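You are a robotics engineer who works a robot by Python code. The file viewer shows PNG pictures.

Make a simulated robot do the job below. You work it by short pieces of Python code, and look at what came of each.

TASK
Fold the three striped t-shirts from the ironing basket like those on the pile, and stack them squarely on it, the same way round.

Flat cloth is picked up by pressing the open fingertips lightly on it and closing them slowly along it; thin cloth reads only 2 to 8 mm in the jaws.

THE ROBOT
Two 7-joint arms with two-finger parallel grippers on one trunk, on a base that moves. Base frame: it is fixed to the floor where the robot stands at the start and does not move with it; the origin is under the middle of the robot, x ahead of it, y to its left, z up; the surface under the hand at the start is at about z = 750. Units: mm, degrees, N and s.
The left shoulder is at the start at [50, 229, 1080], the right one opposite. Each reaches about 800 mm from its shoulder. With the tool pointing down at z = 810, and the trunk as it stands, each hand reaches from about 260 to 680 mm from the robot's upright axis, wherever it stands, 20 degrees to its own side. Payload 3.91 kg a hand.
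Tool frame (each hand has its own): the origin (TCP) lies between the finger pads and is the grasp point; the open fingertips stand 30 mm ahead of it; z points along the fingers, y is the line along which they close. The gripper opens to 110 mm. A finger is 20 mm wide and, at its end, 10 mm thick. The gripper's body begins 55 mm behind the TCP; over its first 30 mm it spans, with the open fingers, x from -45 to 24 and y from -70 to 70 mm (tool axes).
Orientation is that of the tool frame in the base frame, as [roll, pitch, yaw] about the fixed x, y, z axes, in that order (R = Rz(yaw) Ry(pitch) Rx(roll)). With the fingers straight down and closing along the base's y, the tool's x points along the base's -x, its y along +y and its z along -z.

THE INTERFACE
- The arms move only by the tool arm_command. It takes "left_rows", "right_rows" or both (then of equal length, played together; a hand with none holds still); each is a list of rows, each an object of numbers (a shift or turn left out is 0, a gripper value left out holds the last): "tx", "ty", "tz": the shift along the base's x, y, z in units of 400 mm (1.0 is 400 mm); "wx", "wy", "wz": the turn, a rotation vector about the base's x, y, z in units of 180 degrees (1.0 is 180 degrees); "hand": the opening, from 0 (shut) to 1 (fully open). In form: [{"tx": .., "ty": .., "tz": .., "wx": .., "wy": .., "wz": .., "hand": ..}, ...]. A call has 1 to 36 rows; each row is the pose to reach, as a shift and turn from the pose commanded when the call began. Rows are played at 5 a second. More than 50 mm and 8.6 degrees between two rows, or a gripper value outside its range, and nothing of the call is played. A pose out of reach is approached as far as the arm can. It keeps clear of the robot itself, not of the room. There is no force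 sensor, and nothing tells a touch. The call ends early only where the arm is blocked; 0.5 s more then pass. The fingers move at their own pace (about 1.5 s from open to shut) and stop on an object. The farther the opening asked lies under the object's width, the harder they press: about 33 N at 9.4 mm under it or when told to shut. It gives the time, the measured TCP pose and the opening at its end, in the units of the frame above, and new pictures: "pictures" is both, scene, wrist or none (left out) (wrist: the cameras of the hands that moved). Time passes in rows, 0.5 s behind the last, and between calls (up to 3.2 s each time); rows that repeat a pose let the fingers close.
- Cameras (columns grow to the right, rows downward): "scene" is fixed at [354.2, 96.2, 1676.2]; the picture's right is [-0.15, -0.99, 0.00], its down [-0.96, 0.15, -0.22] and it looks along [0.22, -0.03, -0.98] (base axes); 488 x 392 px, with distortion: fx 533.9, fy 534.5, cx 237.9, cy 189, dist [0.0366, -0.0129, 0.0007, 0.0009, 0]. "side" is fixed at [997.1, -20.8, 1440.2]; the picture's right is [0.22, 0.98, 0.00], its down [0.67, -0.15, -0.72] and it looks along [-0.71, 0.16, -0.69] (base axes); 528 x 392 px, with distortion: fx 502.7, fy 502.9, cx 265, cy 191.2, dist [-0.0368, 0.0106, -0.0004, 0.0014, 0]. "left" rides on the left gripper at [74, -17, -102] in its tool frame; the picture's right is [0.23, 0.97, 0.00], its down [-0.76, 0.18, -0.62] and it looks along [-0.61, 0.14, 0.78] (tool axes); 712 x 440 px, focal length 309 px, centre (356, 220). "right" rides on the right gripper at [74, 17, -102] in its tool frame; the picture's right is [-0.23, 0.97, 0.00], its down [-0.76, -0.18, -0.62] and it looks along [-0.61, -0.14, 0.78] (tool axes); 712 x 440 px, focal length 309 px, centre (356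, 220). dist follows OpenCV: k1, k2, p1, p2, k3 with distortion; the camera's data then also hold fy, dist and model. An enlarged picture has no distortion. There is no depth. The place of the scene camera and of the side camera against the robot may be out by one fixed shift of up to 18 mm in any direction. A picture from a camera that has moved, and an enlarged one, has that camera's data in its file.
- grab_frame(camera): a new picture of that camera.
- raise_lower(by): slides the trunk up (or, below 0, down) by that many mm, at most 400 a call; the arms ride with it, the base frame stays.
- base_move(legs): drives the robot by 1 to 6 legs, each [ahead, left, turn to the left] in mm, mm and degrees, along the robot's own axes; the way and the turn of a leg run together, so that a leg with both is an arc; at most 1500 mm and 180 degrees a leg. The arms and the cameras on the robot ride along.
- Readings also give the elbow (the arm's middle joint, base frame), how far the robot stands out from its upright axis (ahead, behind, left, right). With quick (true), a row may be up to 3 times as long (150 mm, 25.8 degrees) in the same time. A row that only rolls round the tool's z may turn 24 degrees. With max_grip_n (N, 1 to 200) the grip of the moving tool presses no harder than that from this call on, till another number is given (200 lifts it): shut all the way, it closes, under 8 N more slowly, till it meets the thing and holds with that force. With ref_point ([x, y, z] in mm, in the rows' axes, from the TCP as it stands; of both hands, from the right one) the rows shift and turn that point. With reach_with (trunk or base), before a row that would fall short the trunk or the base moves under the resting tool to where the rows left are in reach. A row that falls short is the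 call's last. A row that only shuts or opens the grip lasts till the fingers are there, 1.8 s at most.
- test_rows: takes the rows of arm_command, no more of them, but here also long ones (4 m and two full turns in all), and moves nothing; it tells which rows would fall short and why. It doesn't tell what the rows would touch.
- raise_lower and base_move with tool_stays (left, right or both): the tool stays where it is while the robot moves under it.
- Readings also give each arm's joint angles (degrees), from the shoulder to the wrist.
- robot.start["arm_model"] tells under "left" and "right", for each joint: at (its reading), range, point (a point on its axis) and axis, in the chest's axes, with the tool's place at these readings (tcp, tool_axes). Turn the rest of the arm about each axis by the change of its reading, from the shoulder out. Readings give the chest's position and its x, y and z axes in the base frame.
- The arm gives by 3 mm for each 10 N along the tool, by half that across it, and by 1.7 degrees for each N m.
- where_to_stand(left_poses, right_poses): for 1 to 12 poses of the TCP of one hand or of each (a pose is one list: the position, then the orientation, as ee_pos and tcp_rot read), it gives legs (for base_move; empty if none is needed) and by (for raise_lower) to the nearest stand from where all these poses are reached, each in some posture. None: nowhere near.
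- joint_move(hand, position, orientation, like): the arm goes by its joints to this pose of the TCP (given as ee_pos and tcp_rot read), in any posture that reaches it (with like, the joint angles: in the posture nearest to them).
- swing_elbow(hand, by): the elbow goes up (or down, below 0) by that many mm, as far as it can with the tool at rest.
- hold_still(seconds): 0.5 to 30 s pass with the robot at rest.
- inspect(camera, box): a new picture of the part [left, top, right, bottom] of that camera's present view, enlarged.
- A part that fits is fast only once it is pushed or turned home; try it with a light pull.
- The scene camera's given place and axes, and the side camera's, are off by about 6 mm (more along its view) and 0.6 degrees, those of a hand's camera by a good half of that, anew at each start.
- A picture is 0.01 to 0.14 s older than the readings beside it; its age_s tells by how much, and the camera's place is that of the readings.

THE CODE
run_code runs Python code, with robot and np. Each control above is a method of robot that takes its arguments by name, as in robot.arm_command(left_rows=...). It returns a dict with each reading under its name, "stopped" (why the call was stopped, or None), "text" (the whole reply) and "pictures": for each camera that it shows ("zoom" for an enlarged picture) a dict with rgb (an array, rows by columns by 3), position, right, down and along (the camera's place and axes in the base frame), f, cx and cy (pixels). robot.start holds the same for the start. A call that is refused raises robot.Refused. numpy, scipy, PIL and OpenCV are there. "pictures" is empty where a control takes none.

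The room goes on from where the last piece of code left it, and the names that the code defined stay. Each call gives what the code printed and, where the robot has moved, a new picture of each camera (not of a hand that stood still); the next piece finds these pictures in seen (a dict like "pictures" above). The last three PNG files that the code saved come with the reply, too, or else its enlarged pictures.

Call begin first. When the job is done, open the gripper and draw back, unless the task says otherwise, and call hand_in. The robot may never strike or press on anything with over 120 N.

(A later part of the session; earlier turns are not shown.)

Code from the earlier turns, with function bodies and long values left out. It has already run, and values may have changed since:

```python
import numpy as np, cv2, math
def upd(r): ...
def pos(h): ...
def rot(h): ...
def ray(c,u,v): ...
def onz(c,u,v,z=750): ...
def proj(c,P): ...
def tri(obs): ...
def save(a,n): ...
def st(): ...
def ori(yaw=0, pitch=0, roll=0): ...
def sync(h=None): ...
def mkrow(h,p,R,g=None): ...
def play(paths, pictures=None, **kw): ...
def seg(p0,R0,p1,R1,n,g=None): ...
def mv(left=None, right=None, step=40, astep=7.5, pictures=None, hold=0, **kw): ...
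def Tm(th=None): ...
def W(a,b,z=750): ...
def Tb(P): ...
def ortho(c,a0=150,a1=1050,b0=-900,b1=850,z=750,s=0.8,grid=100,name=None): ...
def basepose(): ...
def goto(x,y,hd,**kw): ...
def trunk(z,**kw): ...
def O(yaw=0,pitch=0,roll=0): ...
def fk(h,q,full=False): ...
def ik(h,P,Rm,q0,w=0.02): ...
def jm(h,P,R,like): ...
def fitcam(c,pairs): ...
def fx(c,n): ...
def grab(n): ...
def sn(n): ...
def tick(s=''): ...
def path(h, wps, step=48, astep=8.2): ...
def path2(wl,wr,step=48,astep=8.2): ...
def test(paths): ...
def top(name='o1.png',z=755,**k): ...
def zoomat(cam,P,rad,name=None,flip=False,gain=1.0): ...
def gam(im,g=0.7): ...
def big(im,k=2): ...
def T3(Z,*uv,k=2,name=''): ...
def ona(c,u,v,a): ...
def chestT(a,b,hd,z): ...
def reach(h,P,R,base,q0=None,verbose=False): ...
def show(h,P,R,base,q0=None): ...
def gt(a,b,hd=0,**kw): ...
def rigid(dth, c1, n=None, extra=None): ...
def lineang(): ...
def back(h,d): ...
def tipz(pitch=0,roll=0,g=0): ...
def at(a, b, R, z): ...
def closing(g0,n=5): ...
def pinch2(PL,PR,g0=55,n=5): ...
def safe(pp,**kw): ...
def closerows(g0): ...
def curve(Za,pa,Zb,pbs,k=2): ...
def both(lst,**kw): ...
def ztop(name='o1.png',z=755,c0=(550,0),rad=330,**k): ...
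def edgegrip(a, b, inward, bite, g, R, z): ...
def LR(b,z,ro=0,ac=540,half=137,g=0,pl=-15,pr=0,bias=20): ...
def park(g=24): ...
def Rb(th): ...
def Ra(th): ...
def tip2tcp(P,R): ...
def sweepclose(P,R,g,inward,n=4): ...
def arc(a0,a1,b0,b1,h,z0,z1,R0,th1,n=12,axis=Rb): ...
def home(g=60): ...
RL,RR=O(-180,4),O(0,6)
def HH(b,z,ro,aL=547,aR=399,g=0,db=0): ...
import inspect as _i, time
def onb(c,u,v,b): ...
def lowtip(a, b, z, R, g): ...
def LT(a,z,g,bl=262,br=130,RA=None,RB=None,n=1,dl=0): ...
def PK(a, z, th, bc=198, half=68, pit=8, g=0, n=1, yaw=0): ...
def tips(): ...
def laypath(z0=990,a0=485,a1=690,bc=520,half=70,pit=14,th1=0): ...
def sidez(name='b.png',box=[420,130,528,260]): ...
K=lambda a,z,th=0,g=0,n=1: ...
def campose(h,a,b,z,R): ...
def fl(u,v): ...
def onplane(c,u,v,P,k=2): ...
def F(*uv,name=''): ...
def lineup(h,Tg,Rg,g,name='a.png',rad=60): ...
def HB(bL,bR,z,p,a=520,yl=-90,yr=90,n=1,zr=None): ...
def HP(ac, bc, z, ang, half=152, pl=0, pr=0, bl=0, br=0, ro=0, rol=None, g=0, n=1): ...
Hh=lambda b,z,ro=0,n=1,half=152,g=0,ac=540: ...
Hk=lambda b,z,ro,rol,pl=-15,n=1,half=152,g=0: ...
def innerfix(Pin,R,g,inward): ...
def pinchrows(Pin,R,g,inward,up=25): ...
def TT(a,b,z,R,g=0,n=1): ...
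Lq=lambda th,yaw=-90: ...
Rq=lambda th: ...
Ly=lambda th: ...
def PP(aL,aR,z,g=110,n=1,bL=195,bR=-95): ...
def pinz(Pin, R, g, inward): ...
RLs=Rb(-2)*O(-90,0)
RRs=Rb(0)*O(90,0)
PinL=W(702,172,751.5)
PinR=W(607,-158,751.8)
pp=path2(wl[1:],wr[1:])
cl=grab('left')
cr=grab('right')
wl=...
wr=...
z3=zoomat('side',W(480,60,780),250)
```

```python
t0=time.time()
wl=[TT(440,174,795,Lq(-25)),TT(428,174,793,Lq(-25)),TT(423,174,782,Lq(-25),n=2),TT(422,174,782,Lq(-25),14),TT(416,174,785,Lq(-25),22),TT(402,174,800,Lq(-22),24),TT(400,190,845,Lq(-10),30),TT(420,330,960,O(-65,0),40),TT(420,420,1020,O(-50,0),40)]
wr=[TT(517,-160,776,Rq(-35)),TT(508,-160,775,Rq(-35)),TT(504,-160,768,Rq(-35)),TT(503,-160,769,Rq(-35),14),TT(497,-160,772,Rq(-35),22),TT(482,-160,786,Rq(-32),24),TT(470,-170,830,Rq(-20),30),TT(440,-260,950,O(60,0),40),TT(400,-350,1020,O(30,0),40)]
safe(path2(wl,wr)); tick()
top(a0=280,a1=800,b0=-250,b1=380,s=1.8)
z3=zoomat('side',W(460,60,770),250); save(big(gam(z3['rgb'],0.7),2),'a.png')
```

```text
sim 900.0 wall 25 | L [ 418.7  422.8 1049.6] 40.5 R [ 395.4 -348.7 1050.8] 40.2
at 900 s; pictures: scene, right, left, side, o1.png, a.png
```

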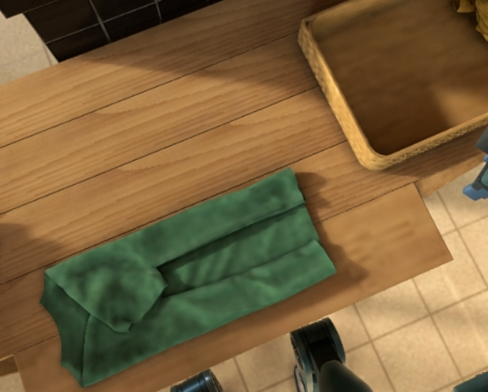

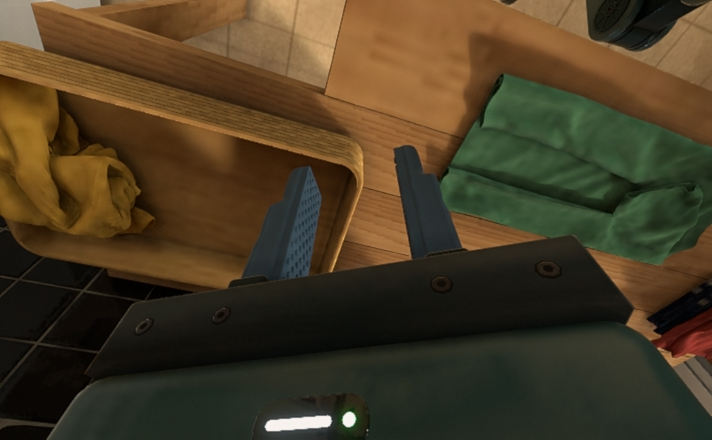

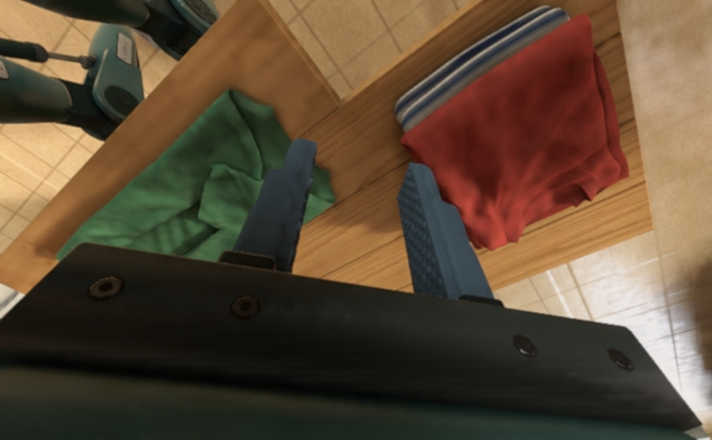

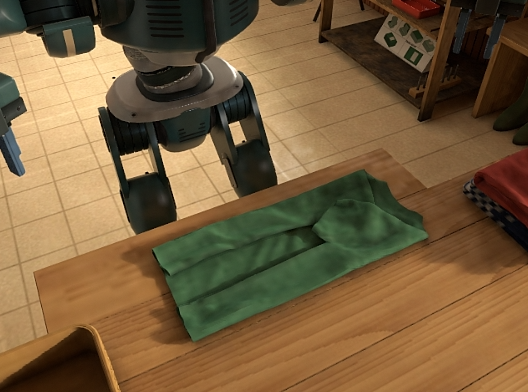

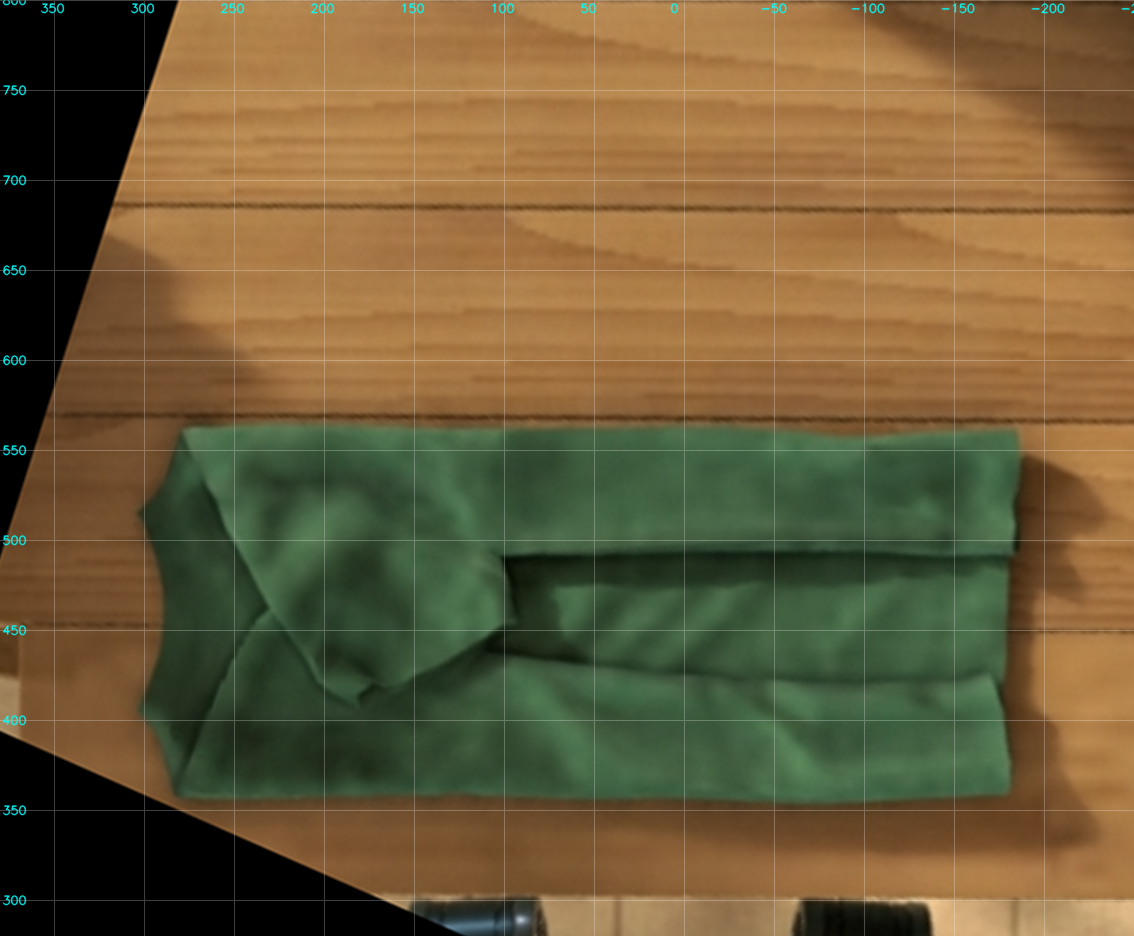

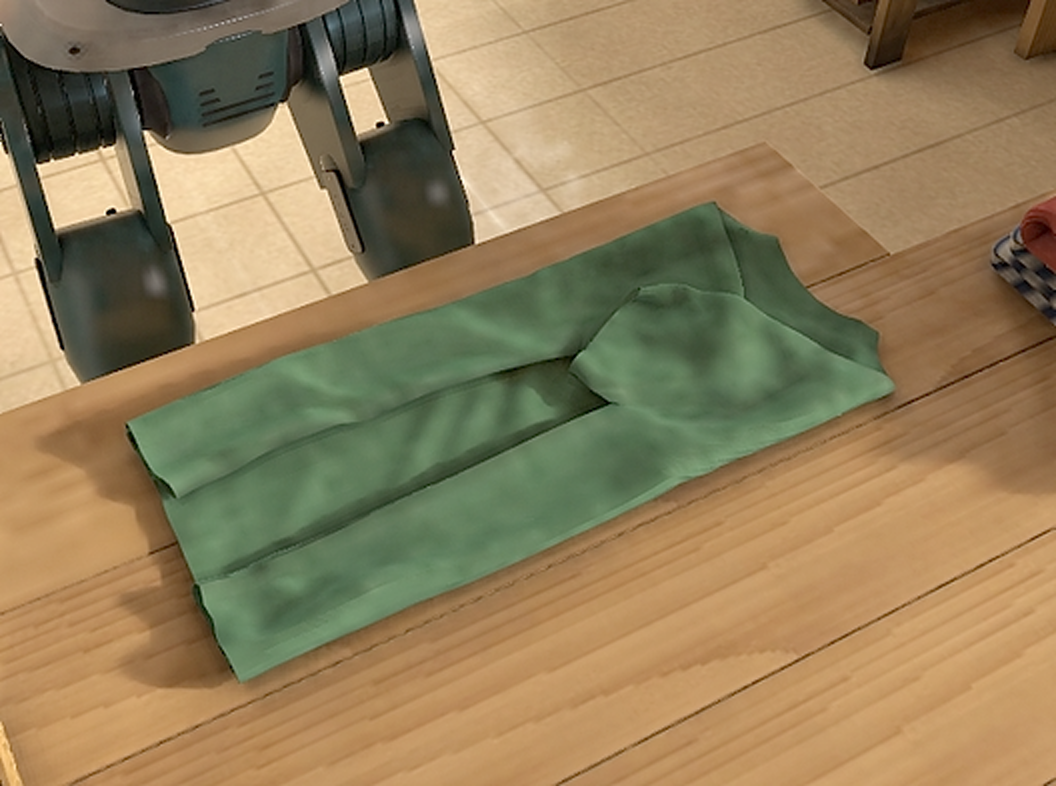

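```python
t0=time.time()
def desc(R):
    z=Tb(R.apply([0,0,1])); y=Tb(R.apply([0,1,0])); x=Tb(R.apply([1,0,0])); return dict(z=np.round(z,2),y=np.round(y,2),x=np.round(x,2))
print(desc(RL),desc(RR))
pp=both([(TT(420,380,1020,O(-50,0),40),TT(380,-280,1020,O(30,0),40))]); safe(pp)
trunk(1170)
gt(20,-130,0)
RLm=O(-180,10); RRm=O(0,14)
PinL=W(533,-157,753.5); PinR=W(386,-153,753.5)
wl=[(W(520,30,1000),O(-120,5),40),(innerfix(PinL,RLm,40,90)+[0,0,70],RLm,40)]+pinchrows(PinL,RLm,40,90)
wr=[(W(350,-300,980),O(10,10),40),(innerfix(PinR,RRm,40,90)+[0,0,70],RRm,40)]+pinchrows(PinR,RRm,40,90)
pp=path2(wl,wr); print(len(pp['left'])); test(pp)
```

```text
{'z': array([-0.1, -0. , -1. ]), 'y': array([ 0., -1.,  0.]), 'x': array([ 1. ,  0. , -0.1])} {'z': array([ 0.1,  0. , -1. ]), 'y': array([-0.,  1., -0.]), 'x': array([-1. , -0. , -0.1])}
base [  57.2 -115.5   15.1] table [  25.4 -126.4]
27
every row is in reach
at 904 s; pictures: scene, right, left, side
```

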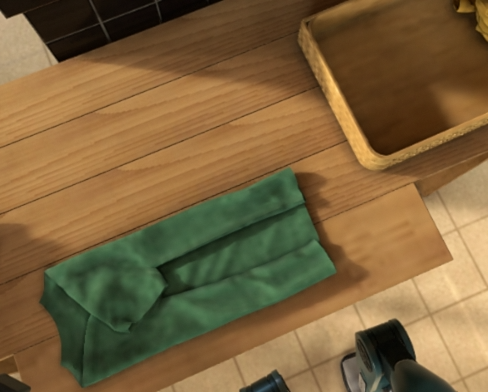

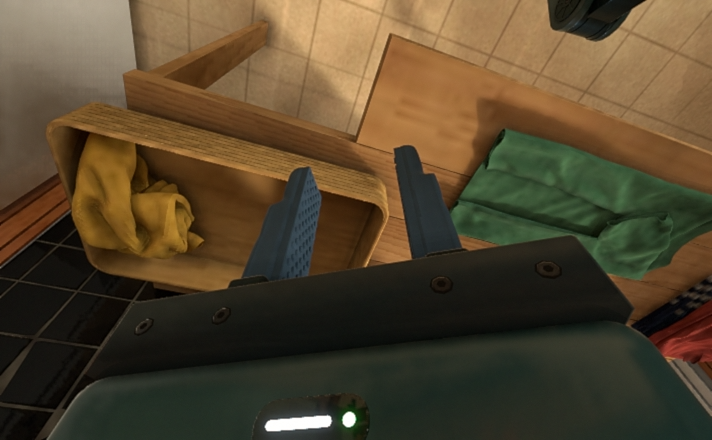

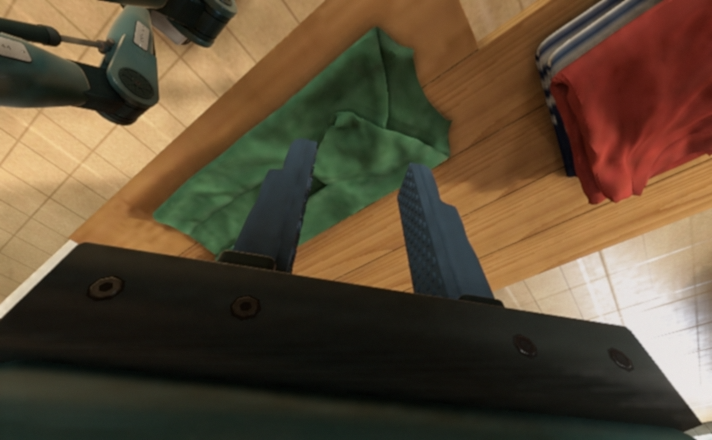

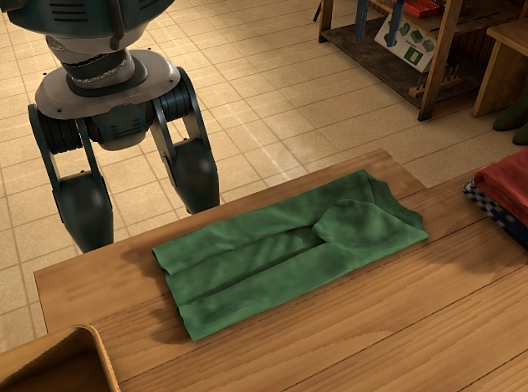

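```python
t0=time.time()
RLm=O(-180,7); RRm=O(0,8)
PinL=W(533,-157,752.4); PinR=W(386,-152,752.4)
wl=[(W(520,30,1000),O(-120,5),44),(innerfix(PinL,RLm,44,90)+[0,0,70],RLm,44)]
wr=[(W(350,-300,980),O(10,10),44),(innerfix(PinR,RRm,44,90)+[0,0,70],RRm,44)]
safe(path2(wl,wr))
def HF(b,z,ro,g=0,n=1,aL=533,aR=386,db=-3):
    return (TT(aL,b+db,z,Ra(ro)*RLm,g,n),TT(aR,b,z,Ra(ro)*RRm,g,n))
safe(path2(pinchrows(PinL,RLm,44,90)+[HF(-150,785,0)[0]],pinchrows(PinR,RRm,44,90)+[HF(-150,785,0)[1]])); tick()
cl=grab('left'); cr=grab('right'); save(np.vstack([gam(cl['rgb']),gam(cr['rgb'])]),'a.png')
z3=zoomat('side',W(460,-150,780),130); save(big(gam(z3['rgb'],0.7),2),'b.png')
```

```text
sim 910.8 wall 33 | L [ 535.6 -151.1  814.1] 3.9 R [ 381.  -149.7  814.6] 4.2
at 911 s; pictures: scene, right, left, side, a.png, b.png
```

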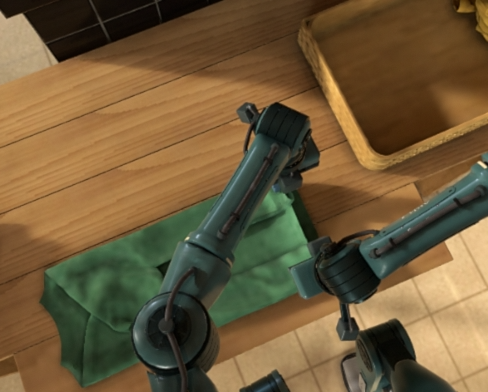

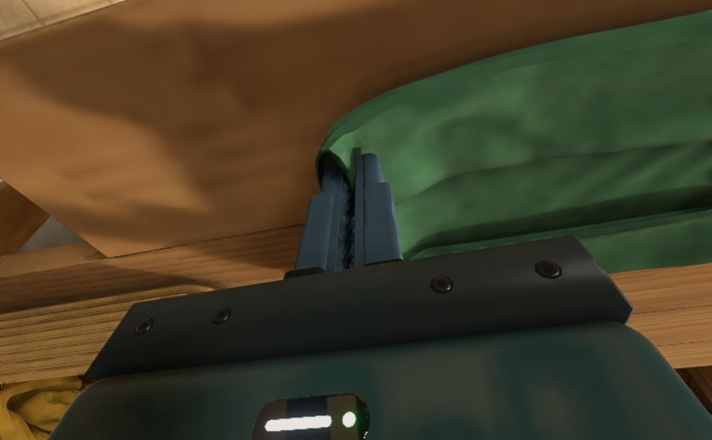

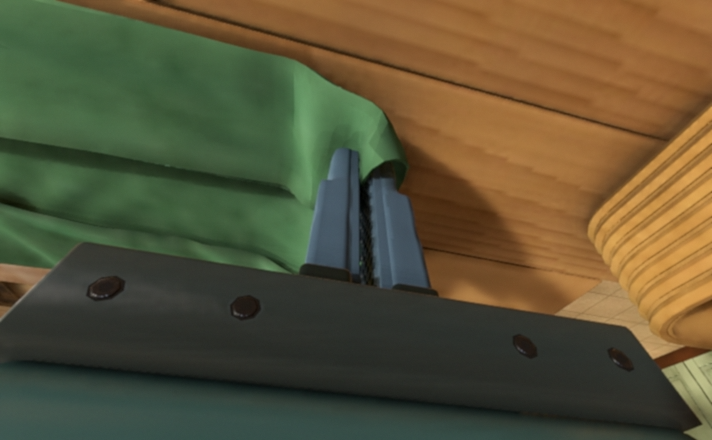

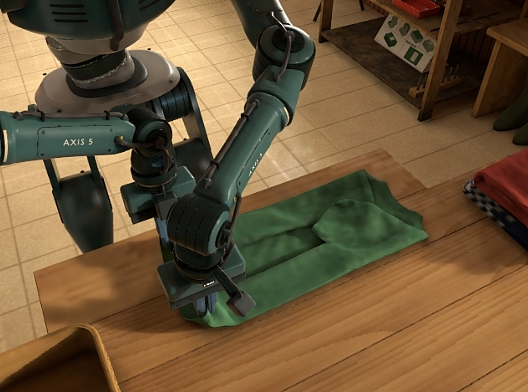

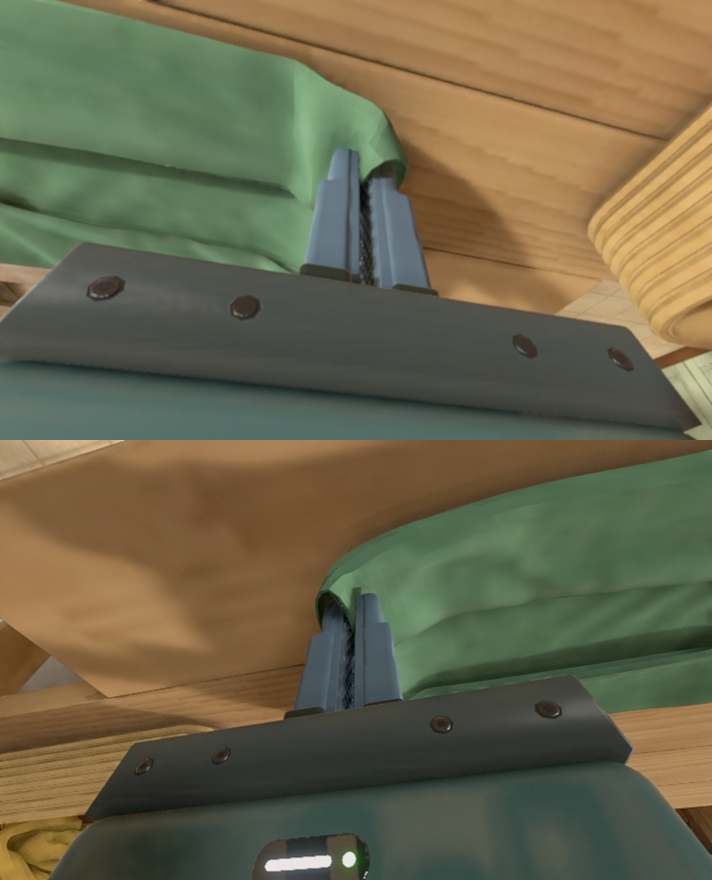

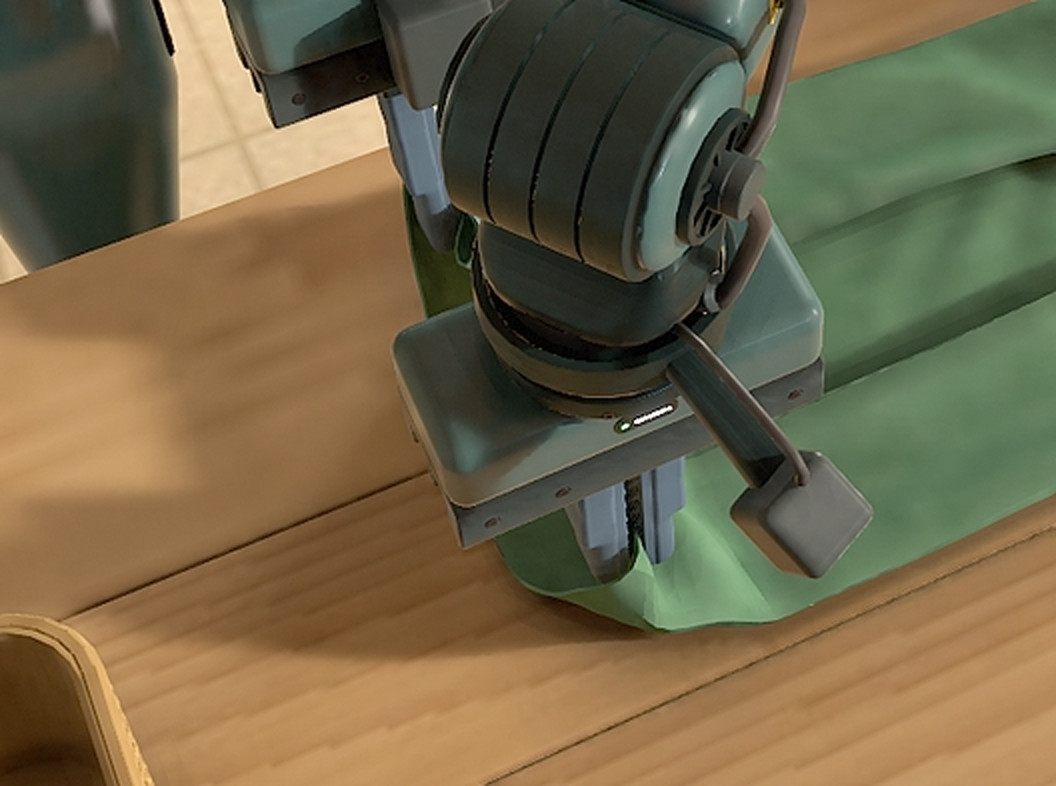

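```python
t0=time.time()
pp=both([HF(-153,762,0,n=2),HF(-156,762,0,14),HF(-160,764,0,26),HF(-163,775,0,32),HF(-170,830,0,44),HF(-215,850,0,44)])
safe(pp); tick()
cl=grab('left'); cr=grab('right')
save(gam(np.hstack([ortho(cr,330,590,-260,-90,z=757,s=3,grid=20),ortho(cl,330,590,-260,-90,z=757,s=3,grid=20)])),'a.png')
```

```text
sim 913.3 wall 22 | L [ 536.6 -215.8  879.6] 43.2 R [ 383.6 -215.3  882.8] 43.6
at 913 s; pictures: scene, right, left, side, a.png
```

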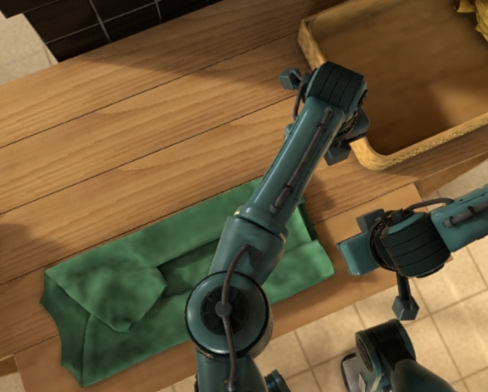

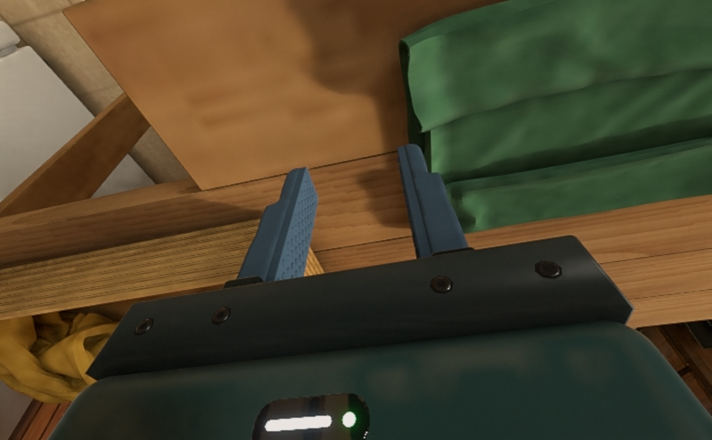

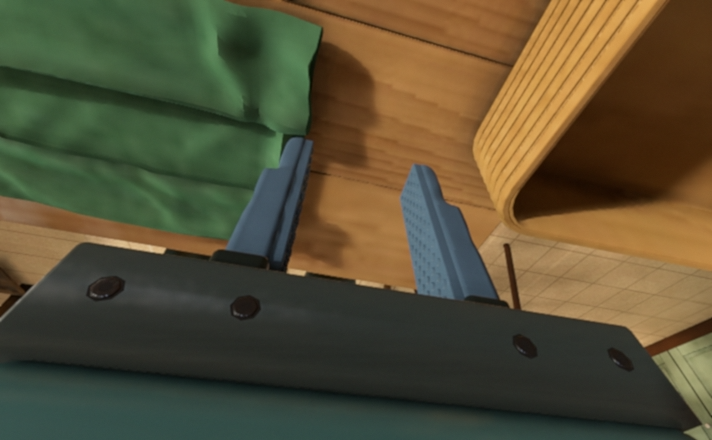

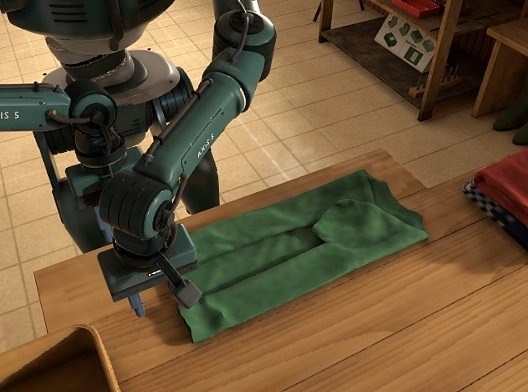

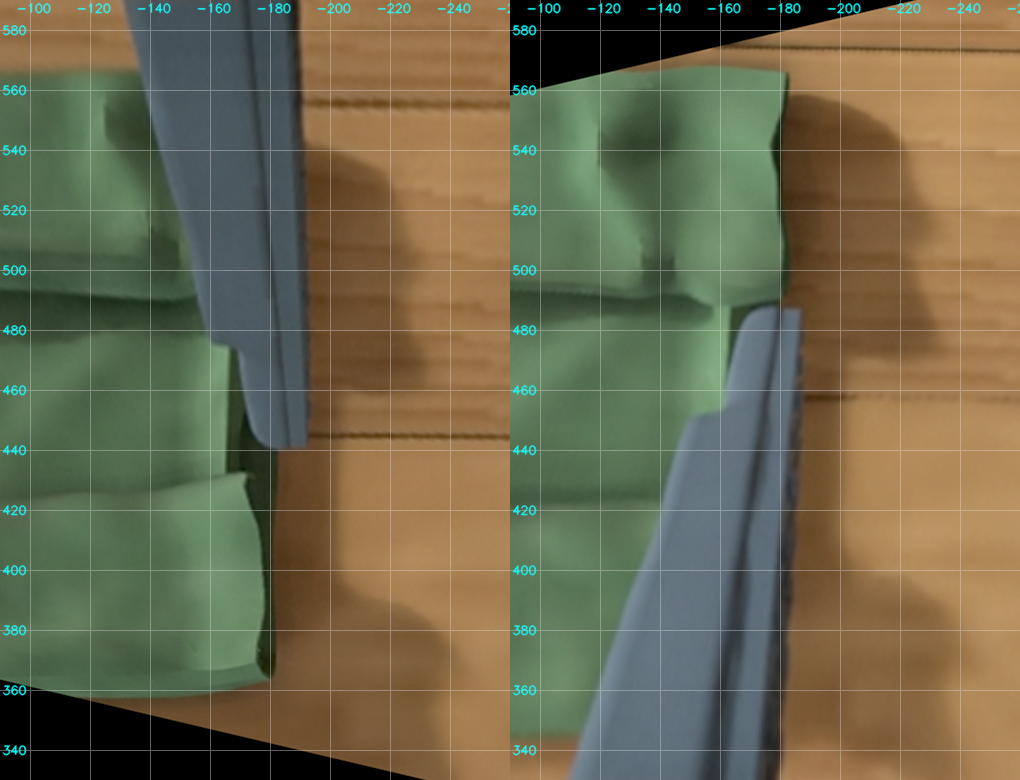

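```python
t0=time.time()
RLm=O(-180,6); RRm=O(0,7)
PinL=W(533,-153,750.0); PinR=W(386,-152,750.0)
rl=pinchrows(PinL,RLm,44,90,up=40); rr=pinchrows(PinR,RRm,44,90,up=40)
safe(path2(rl[:3],rr[:3])); print(tips())
safe(path2(rl[3:]+[HF(-150,785,0,db=0)[0]],rr[3:]+[HF(-150,785,0)[1]])); tick()
zl=robot.inspect(camera='left',box=[250,40,490,240])['pictures']['zoom']
zr=robot.inspect(camera='right',box=[230,60,470,260])['pictures']['zoom']
save(np.vstack([gam(zl['rgb']),gam(zr['rgb'])]),'a.png')
z3=zoomat('side',W(460,-150,780),130); save(big(gam(z3['rgb'],0.7),2),'b.png')
```

```text
(array([ 531. , -173.9,  754.1]), array([ 387.7, -174.3,  754.4]))
 sim 916.6 wall 27 | L [ 534.1 -147.2  816. ] 3.9 R [ 380.6 -149.4  817.3] 4.3
at 917 s; pictures: scene, right, left, side, a.png, b.png
```

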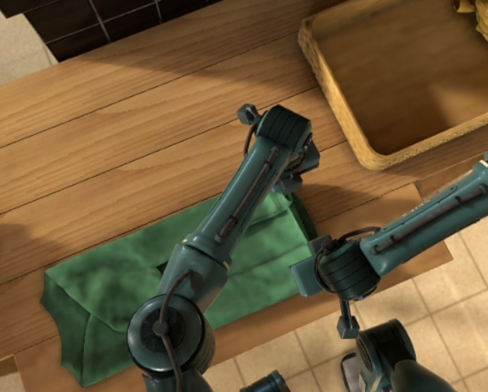

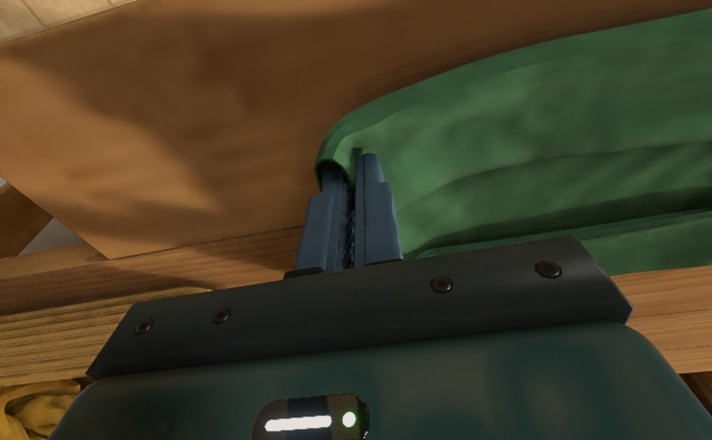

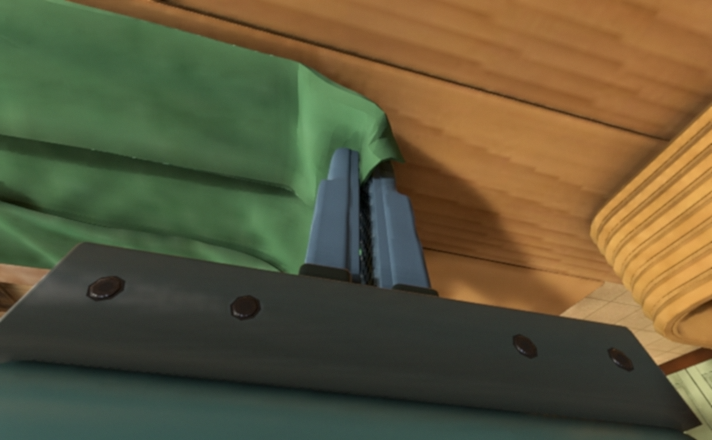

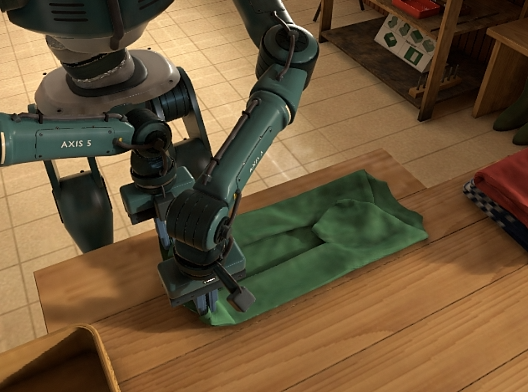

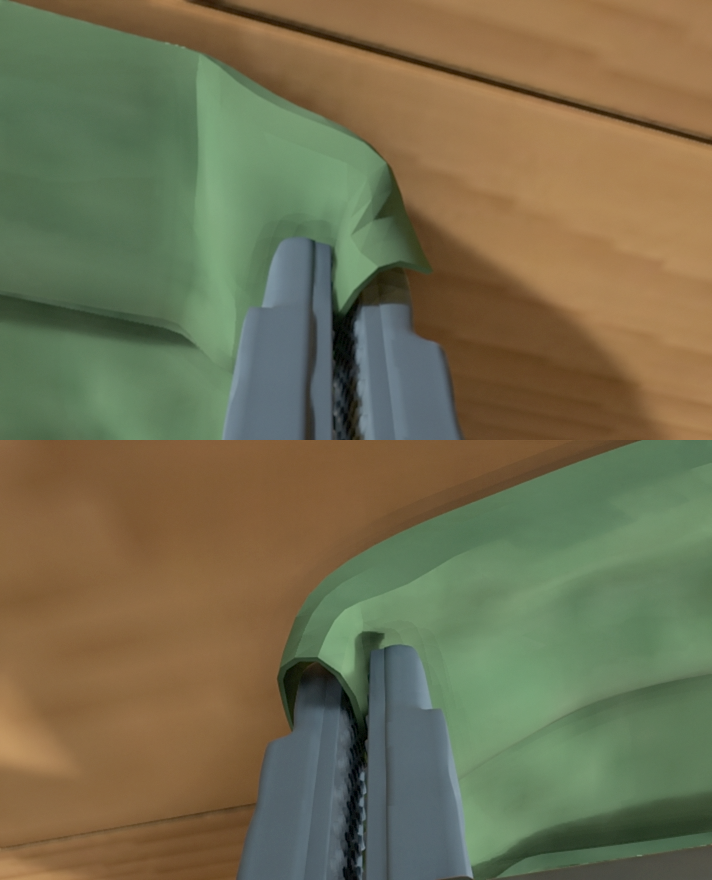

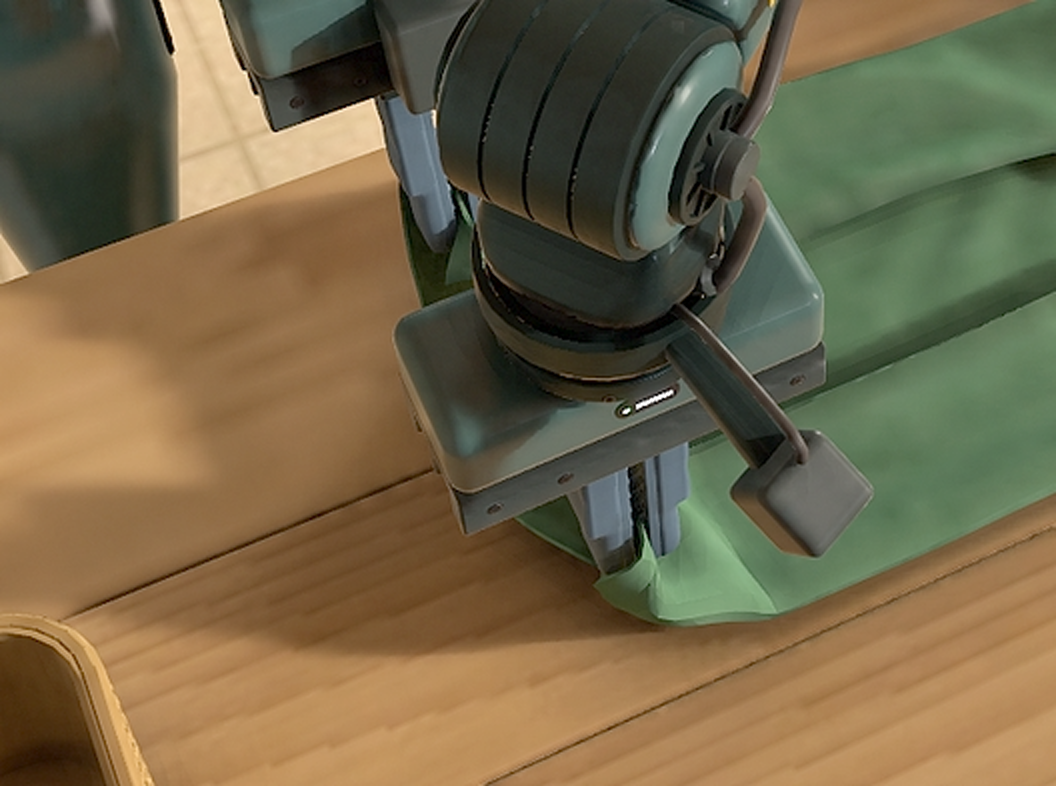

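```python
t0=time.time()
safe(both([HF(-125,826,0,db=0),HF(-85,870,0,db=0),HF(-30,912,-3,db=0)]))
gt(22,10,0); print(tips()); tick()
z3=zoomat('side',W(460,80,830),220); save(big(gam(z3['rgb'],0.7),2),'b.png')
```

```text
base [20.3 15.7 15.1] table [23.7  9.9]
(array([529.5, 108.5, 909.4]), array([381.2, 108.1, 912.7]))
 sim 920.8 wall 50 | L [532.6 110.  939.2] 3.9 R [377.4 109.6 942.4] 4.3
at 921 s; pictures: scene, right, left, side, b.png
```

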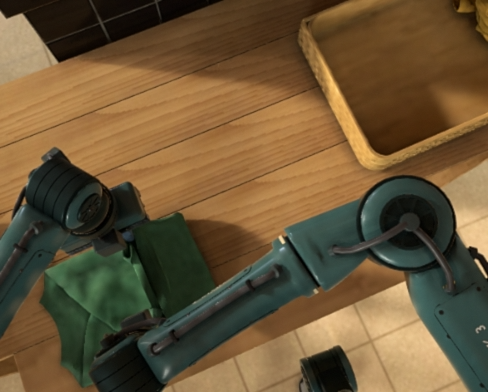

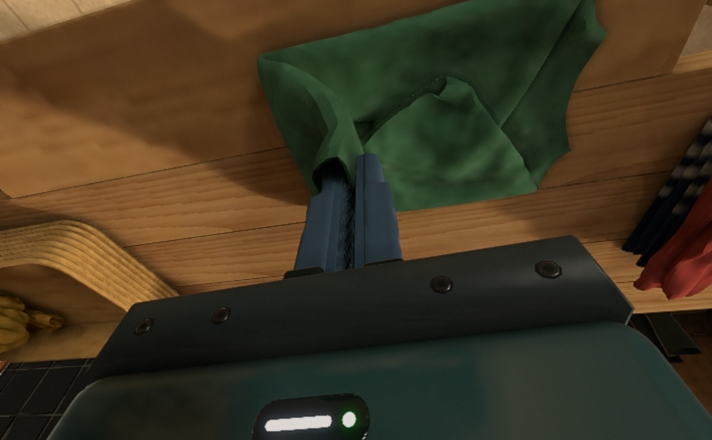

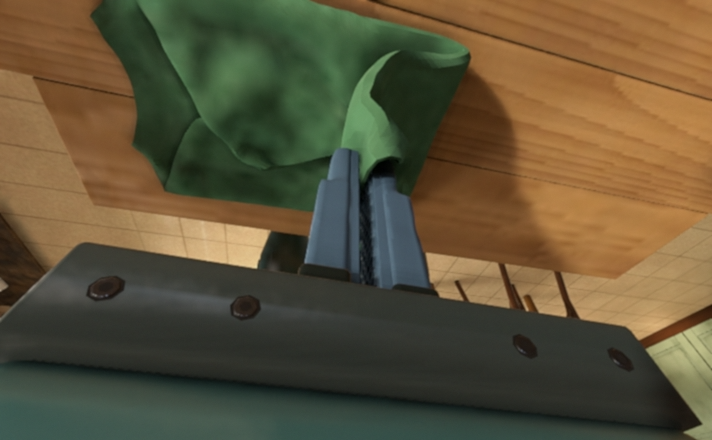

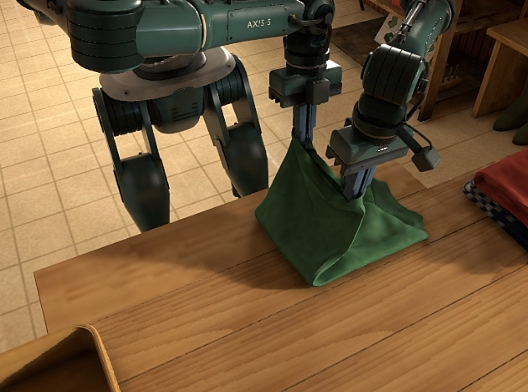

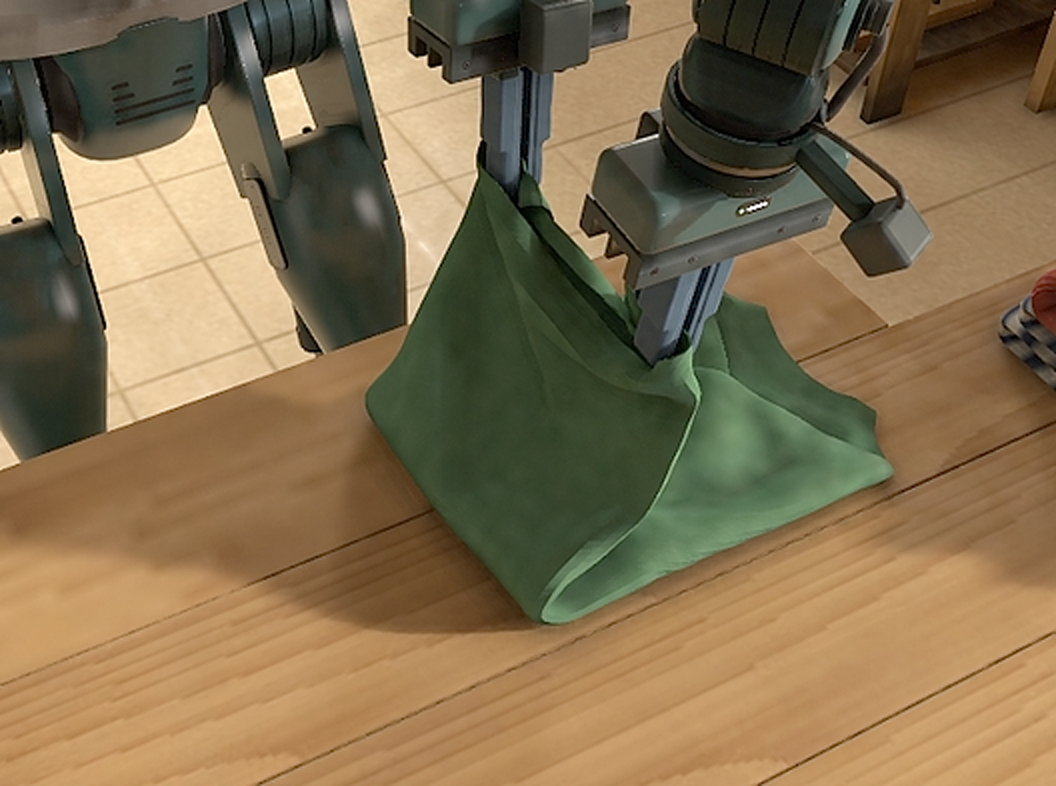

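```python
t0=time.time()
gt(22,135,0,tool_stays='both')
safe(both([HF(150,893,-8,db=0),HF(190,862,-14,db=0)]))
gt(22,215,0,tool_stays='both'); print(tips()); tick()
pp=both([HF(218,828,-22,db=-2),HF(236,798,-28,db=-2),HF(242,780,-30,db=-2,n=2)]); safe(pp); print(tips()); tick()
top(a0=280,a1=700,b0=-50,b1=380,s=2.2,z=765)
z3=zoomat('side',W(460,180,780),150); save(big(gam(z3['rgb'],0.7),2),'b.png')
```

```text
base [-15.  133.3  14.9] table [ 20.  132.6]
base [-39.2 214.5  15. ] table [ 17.7 217.3]
(array([530.4, 190.6, 863.8]), array([383. , 191.8, 860.8]))
 sim 927.8 wall 99 | L [533.5 197.9 892.8] 3.9 R [379.4 199.1 889.7] 4.2
(array([534.6, 240.3, 780.5]), array([385.8, 242.6, 781. ]))
 sim 929.1 wall 140 | L [537.7 254.9 806.5] 3.9 R [382.2 257.5 806.8] 4.1
at 929 s; pictures: scene, right, left, side, o1.png, b.png
```

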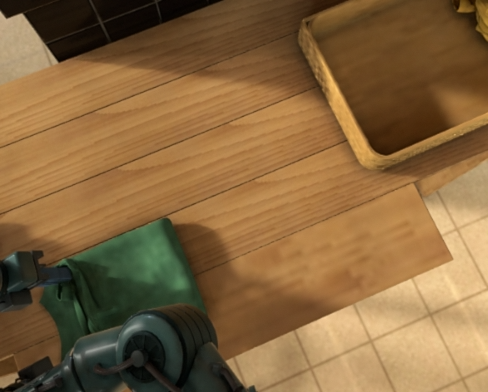

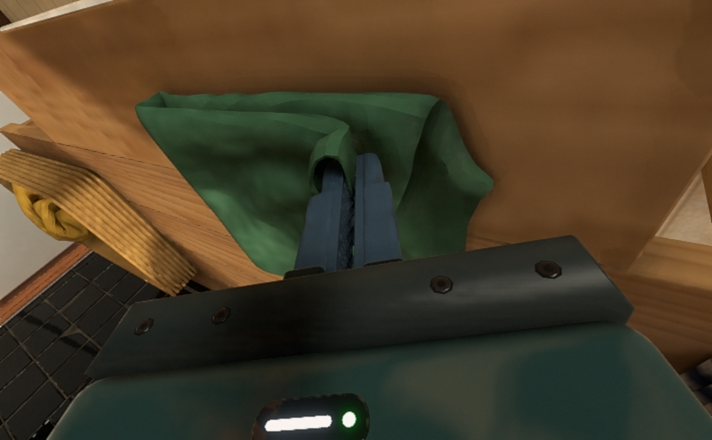

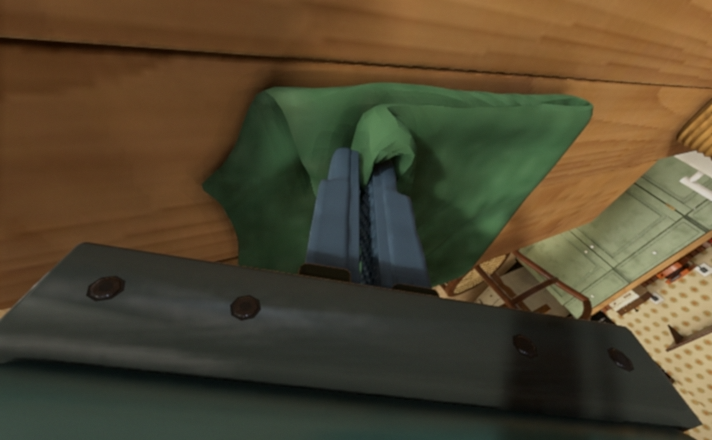

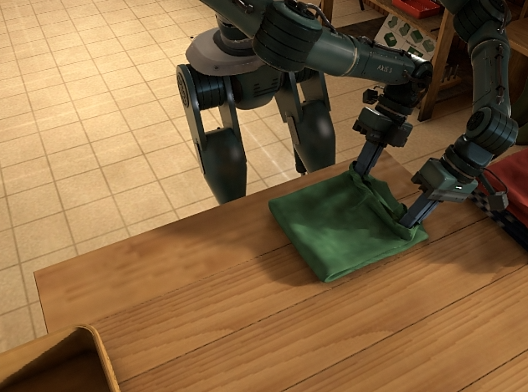

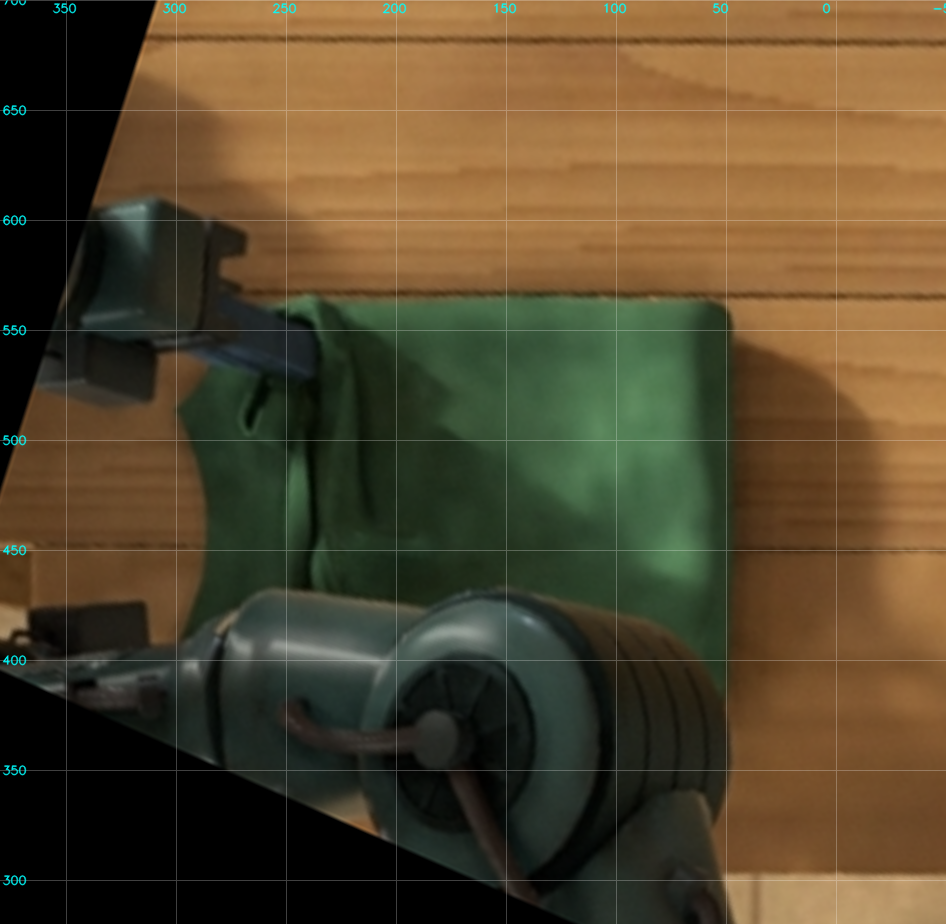

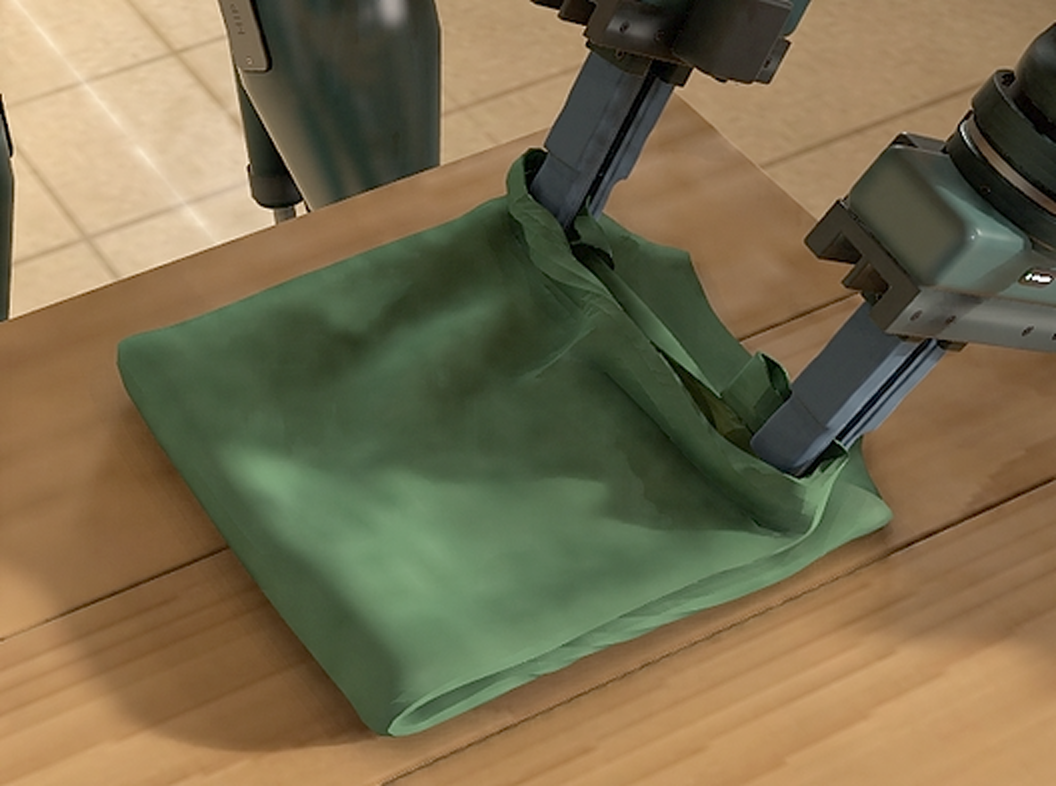

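```python
t0=time.time()
pp=both([HF(247,778,-30,db=-2),HF(251,779,-30,12,db=-2),HF(258,780,-30,14,db=-2),HF(270,782,-30,14,db=-2),HF(285,788,-30,14,db=-2),HF(296,805,-28,14,db=-2),HF(296,860,-15,30,db=-2),HF(280,930,0,40,db=-2)])
safe(pp); tick()
pp=both([(TT(520,400,1000,O(-120,0),40),TT(360,100,990,O(15,0),40)),(TT(420,540,1020,O(-50,0),40),TT(340,-130,1020,O(25,0),40))]); safe(pp)
top(a0=280,a1=700,b0=-50,b1=380,s=2.2,z=765)
z3=zoomat('side',W(460,180,780),150); save(big(gam(z3['rgb'],0.7),2),'b.png')
```

```text
sim 932.2 wall 61 | L [538.4 280.  959.5] 40.4 R [380.9 281.1 958.2] 40.0
at 936 s; pictures: scene, right, left, side, o1.png, b.png
```

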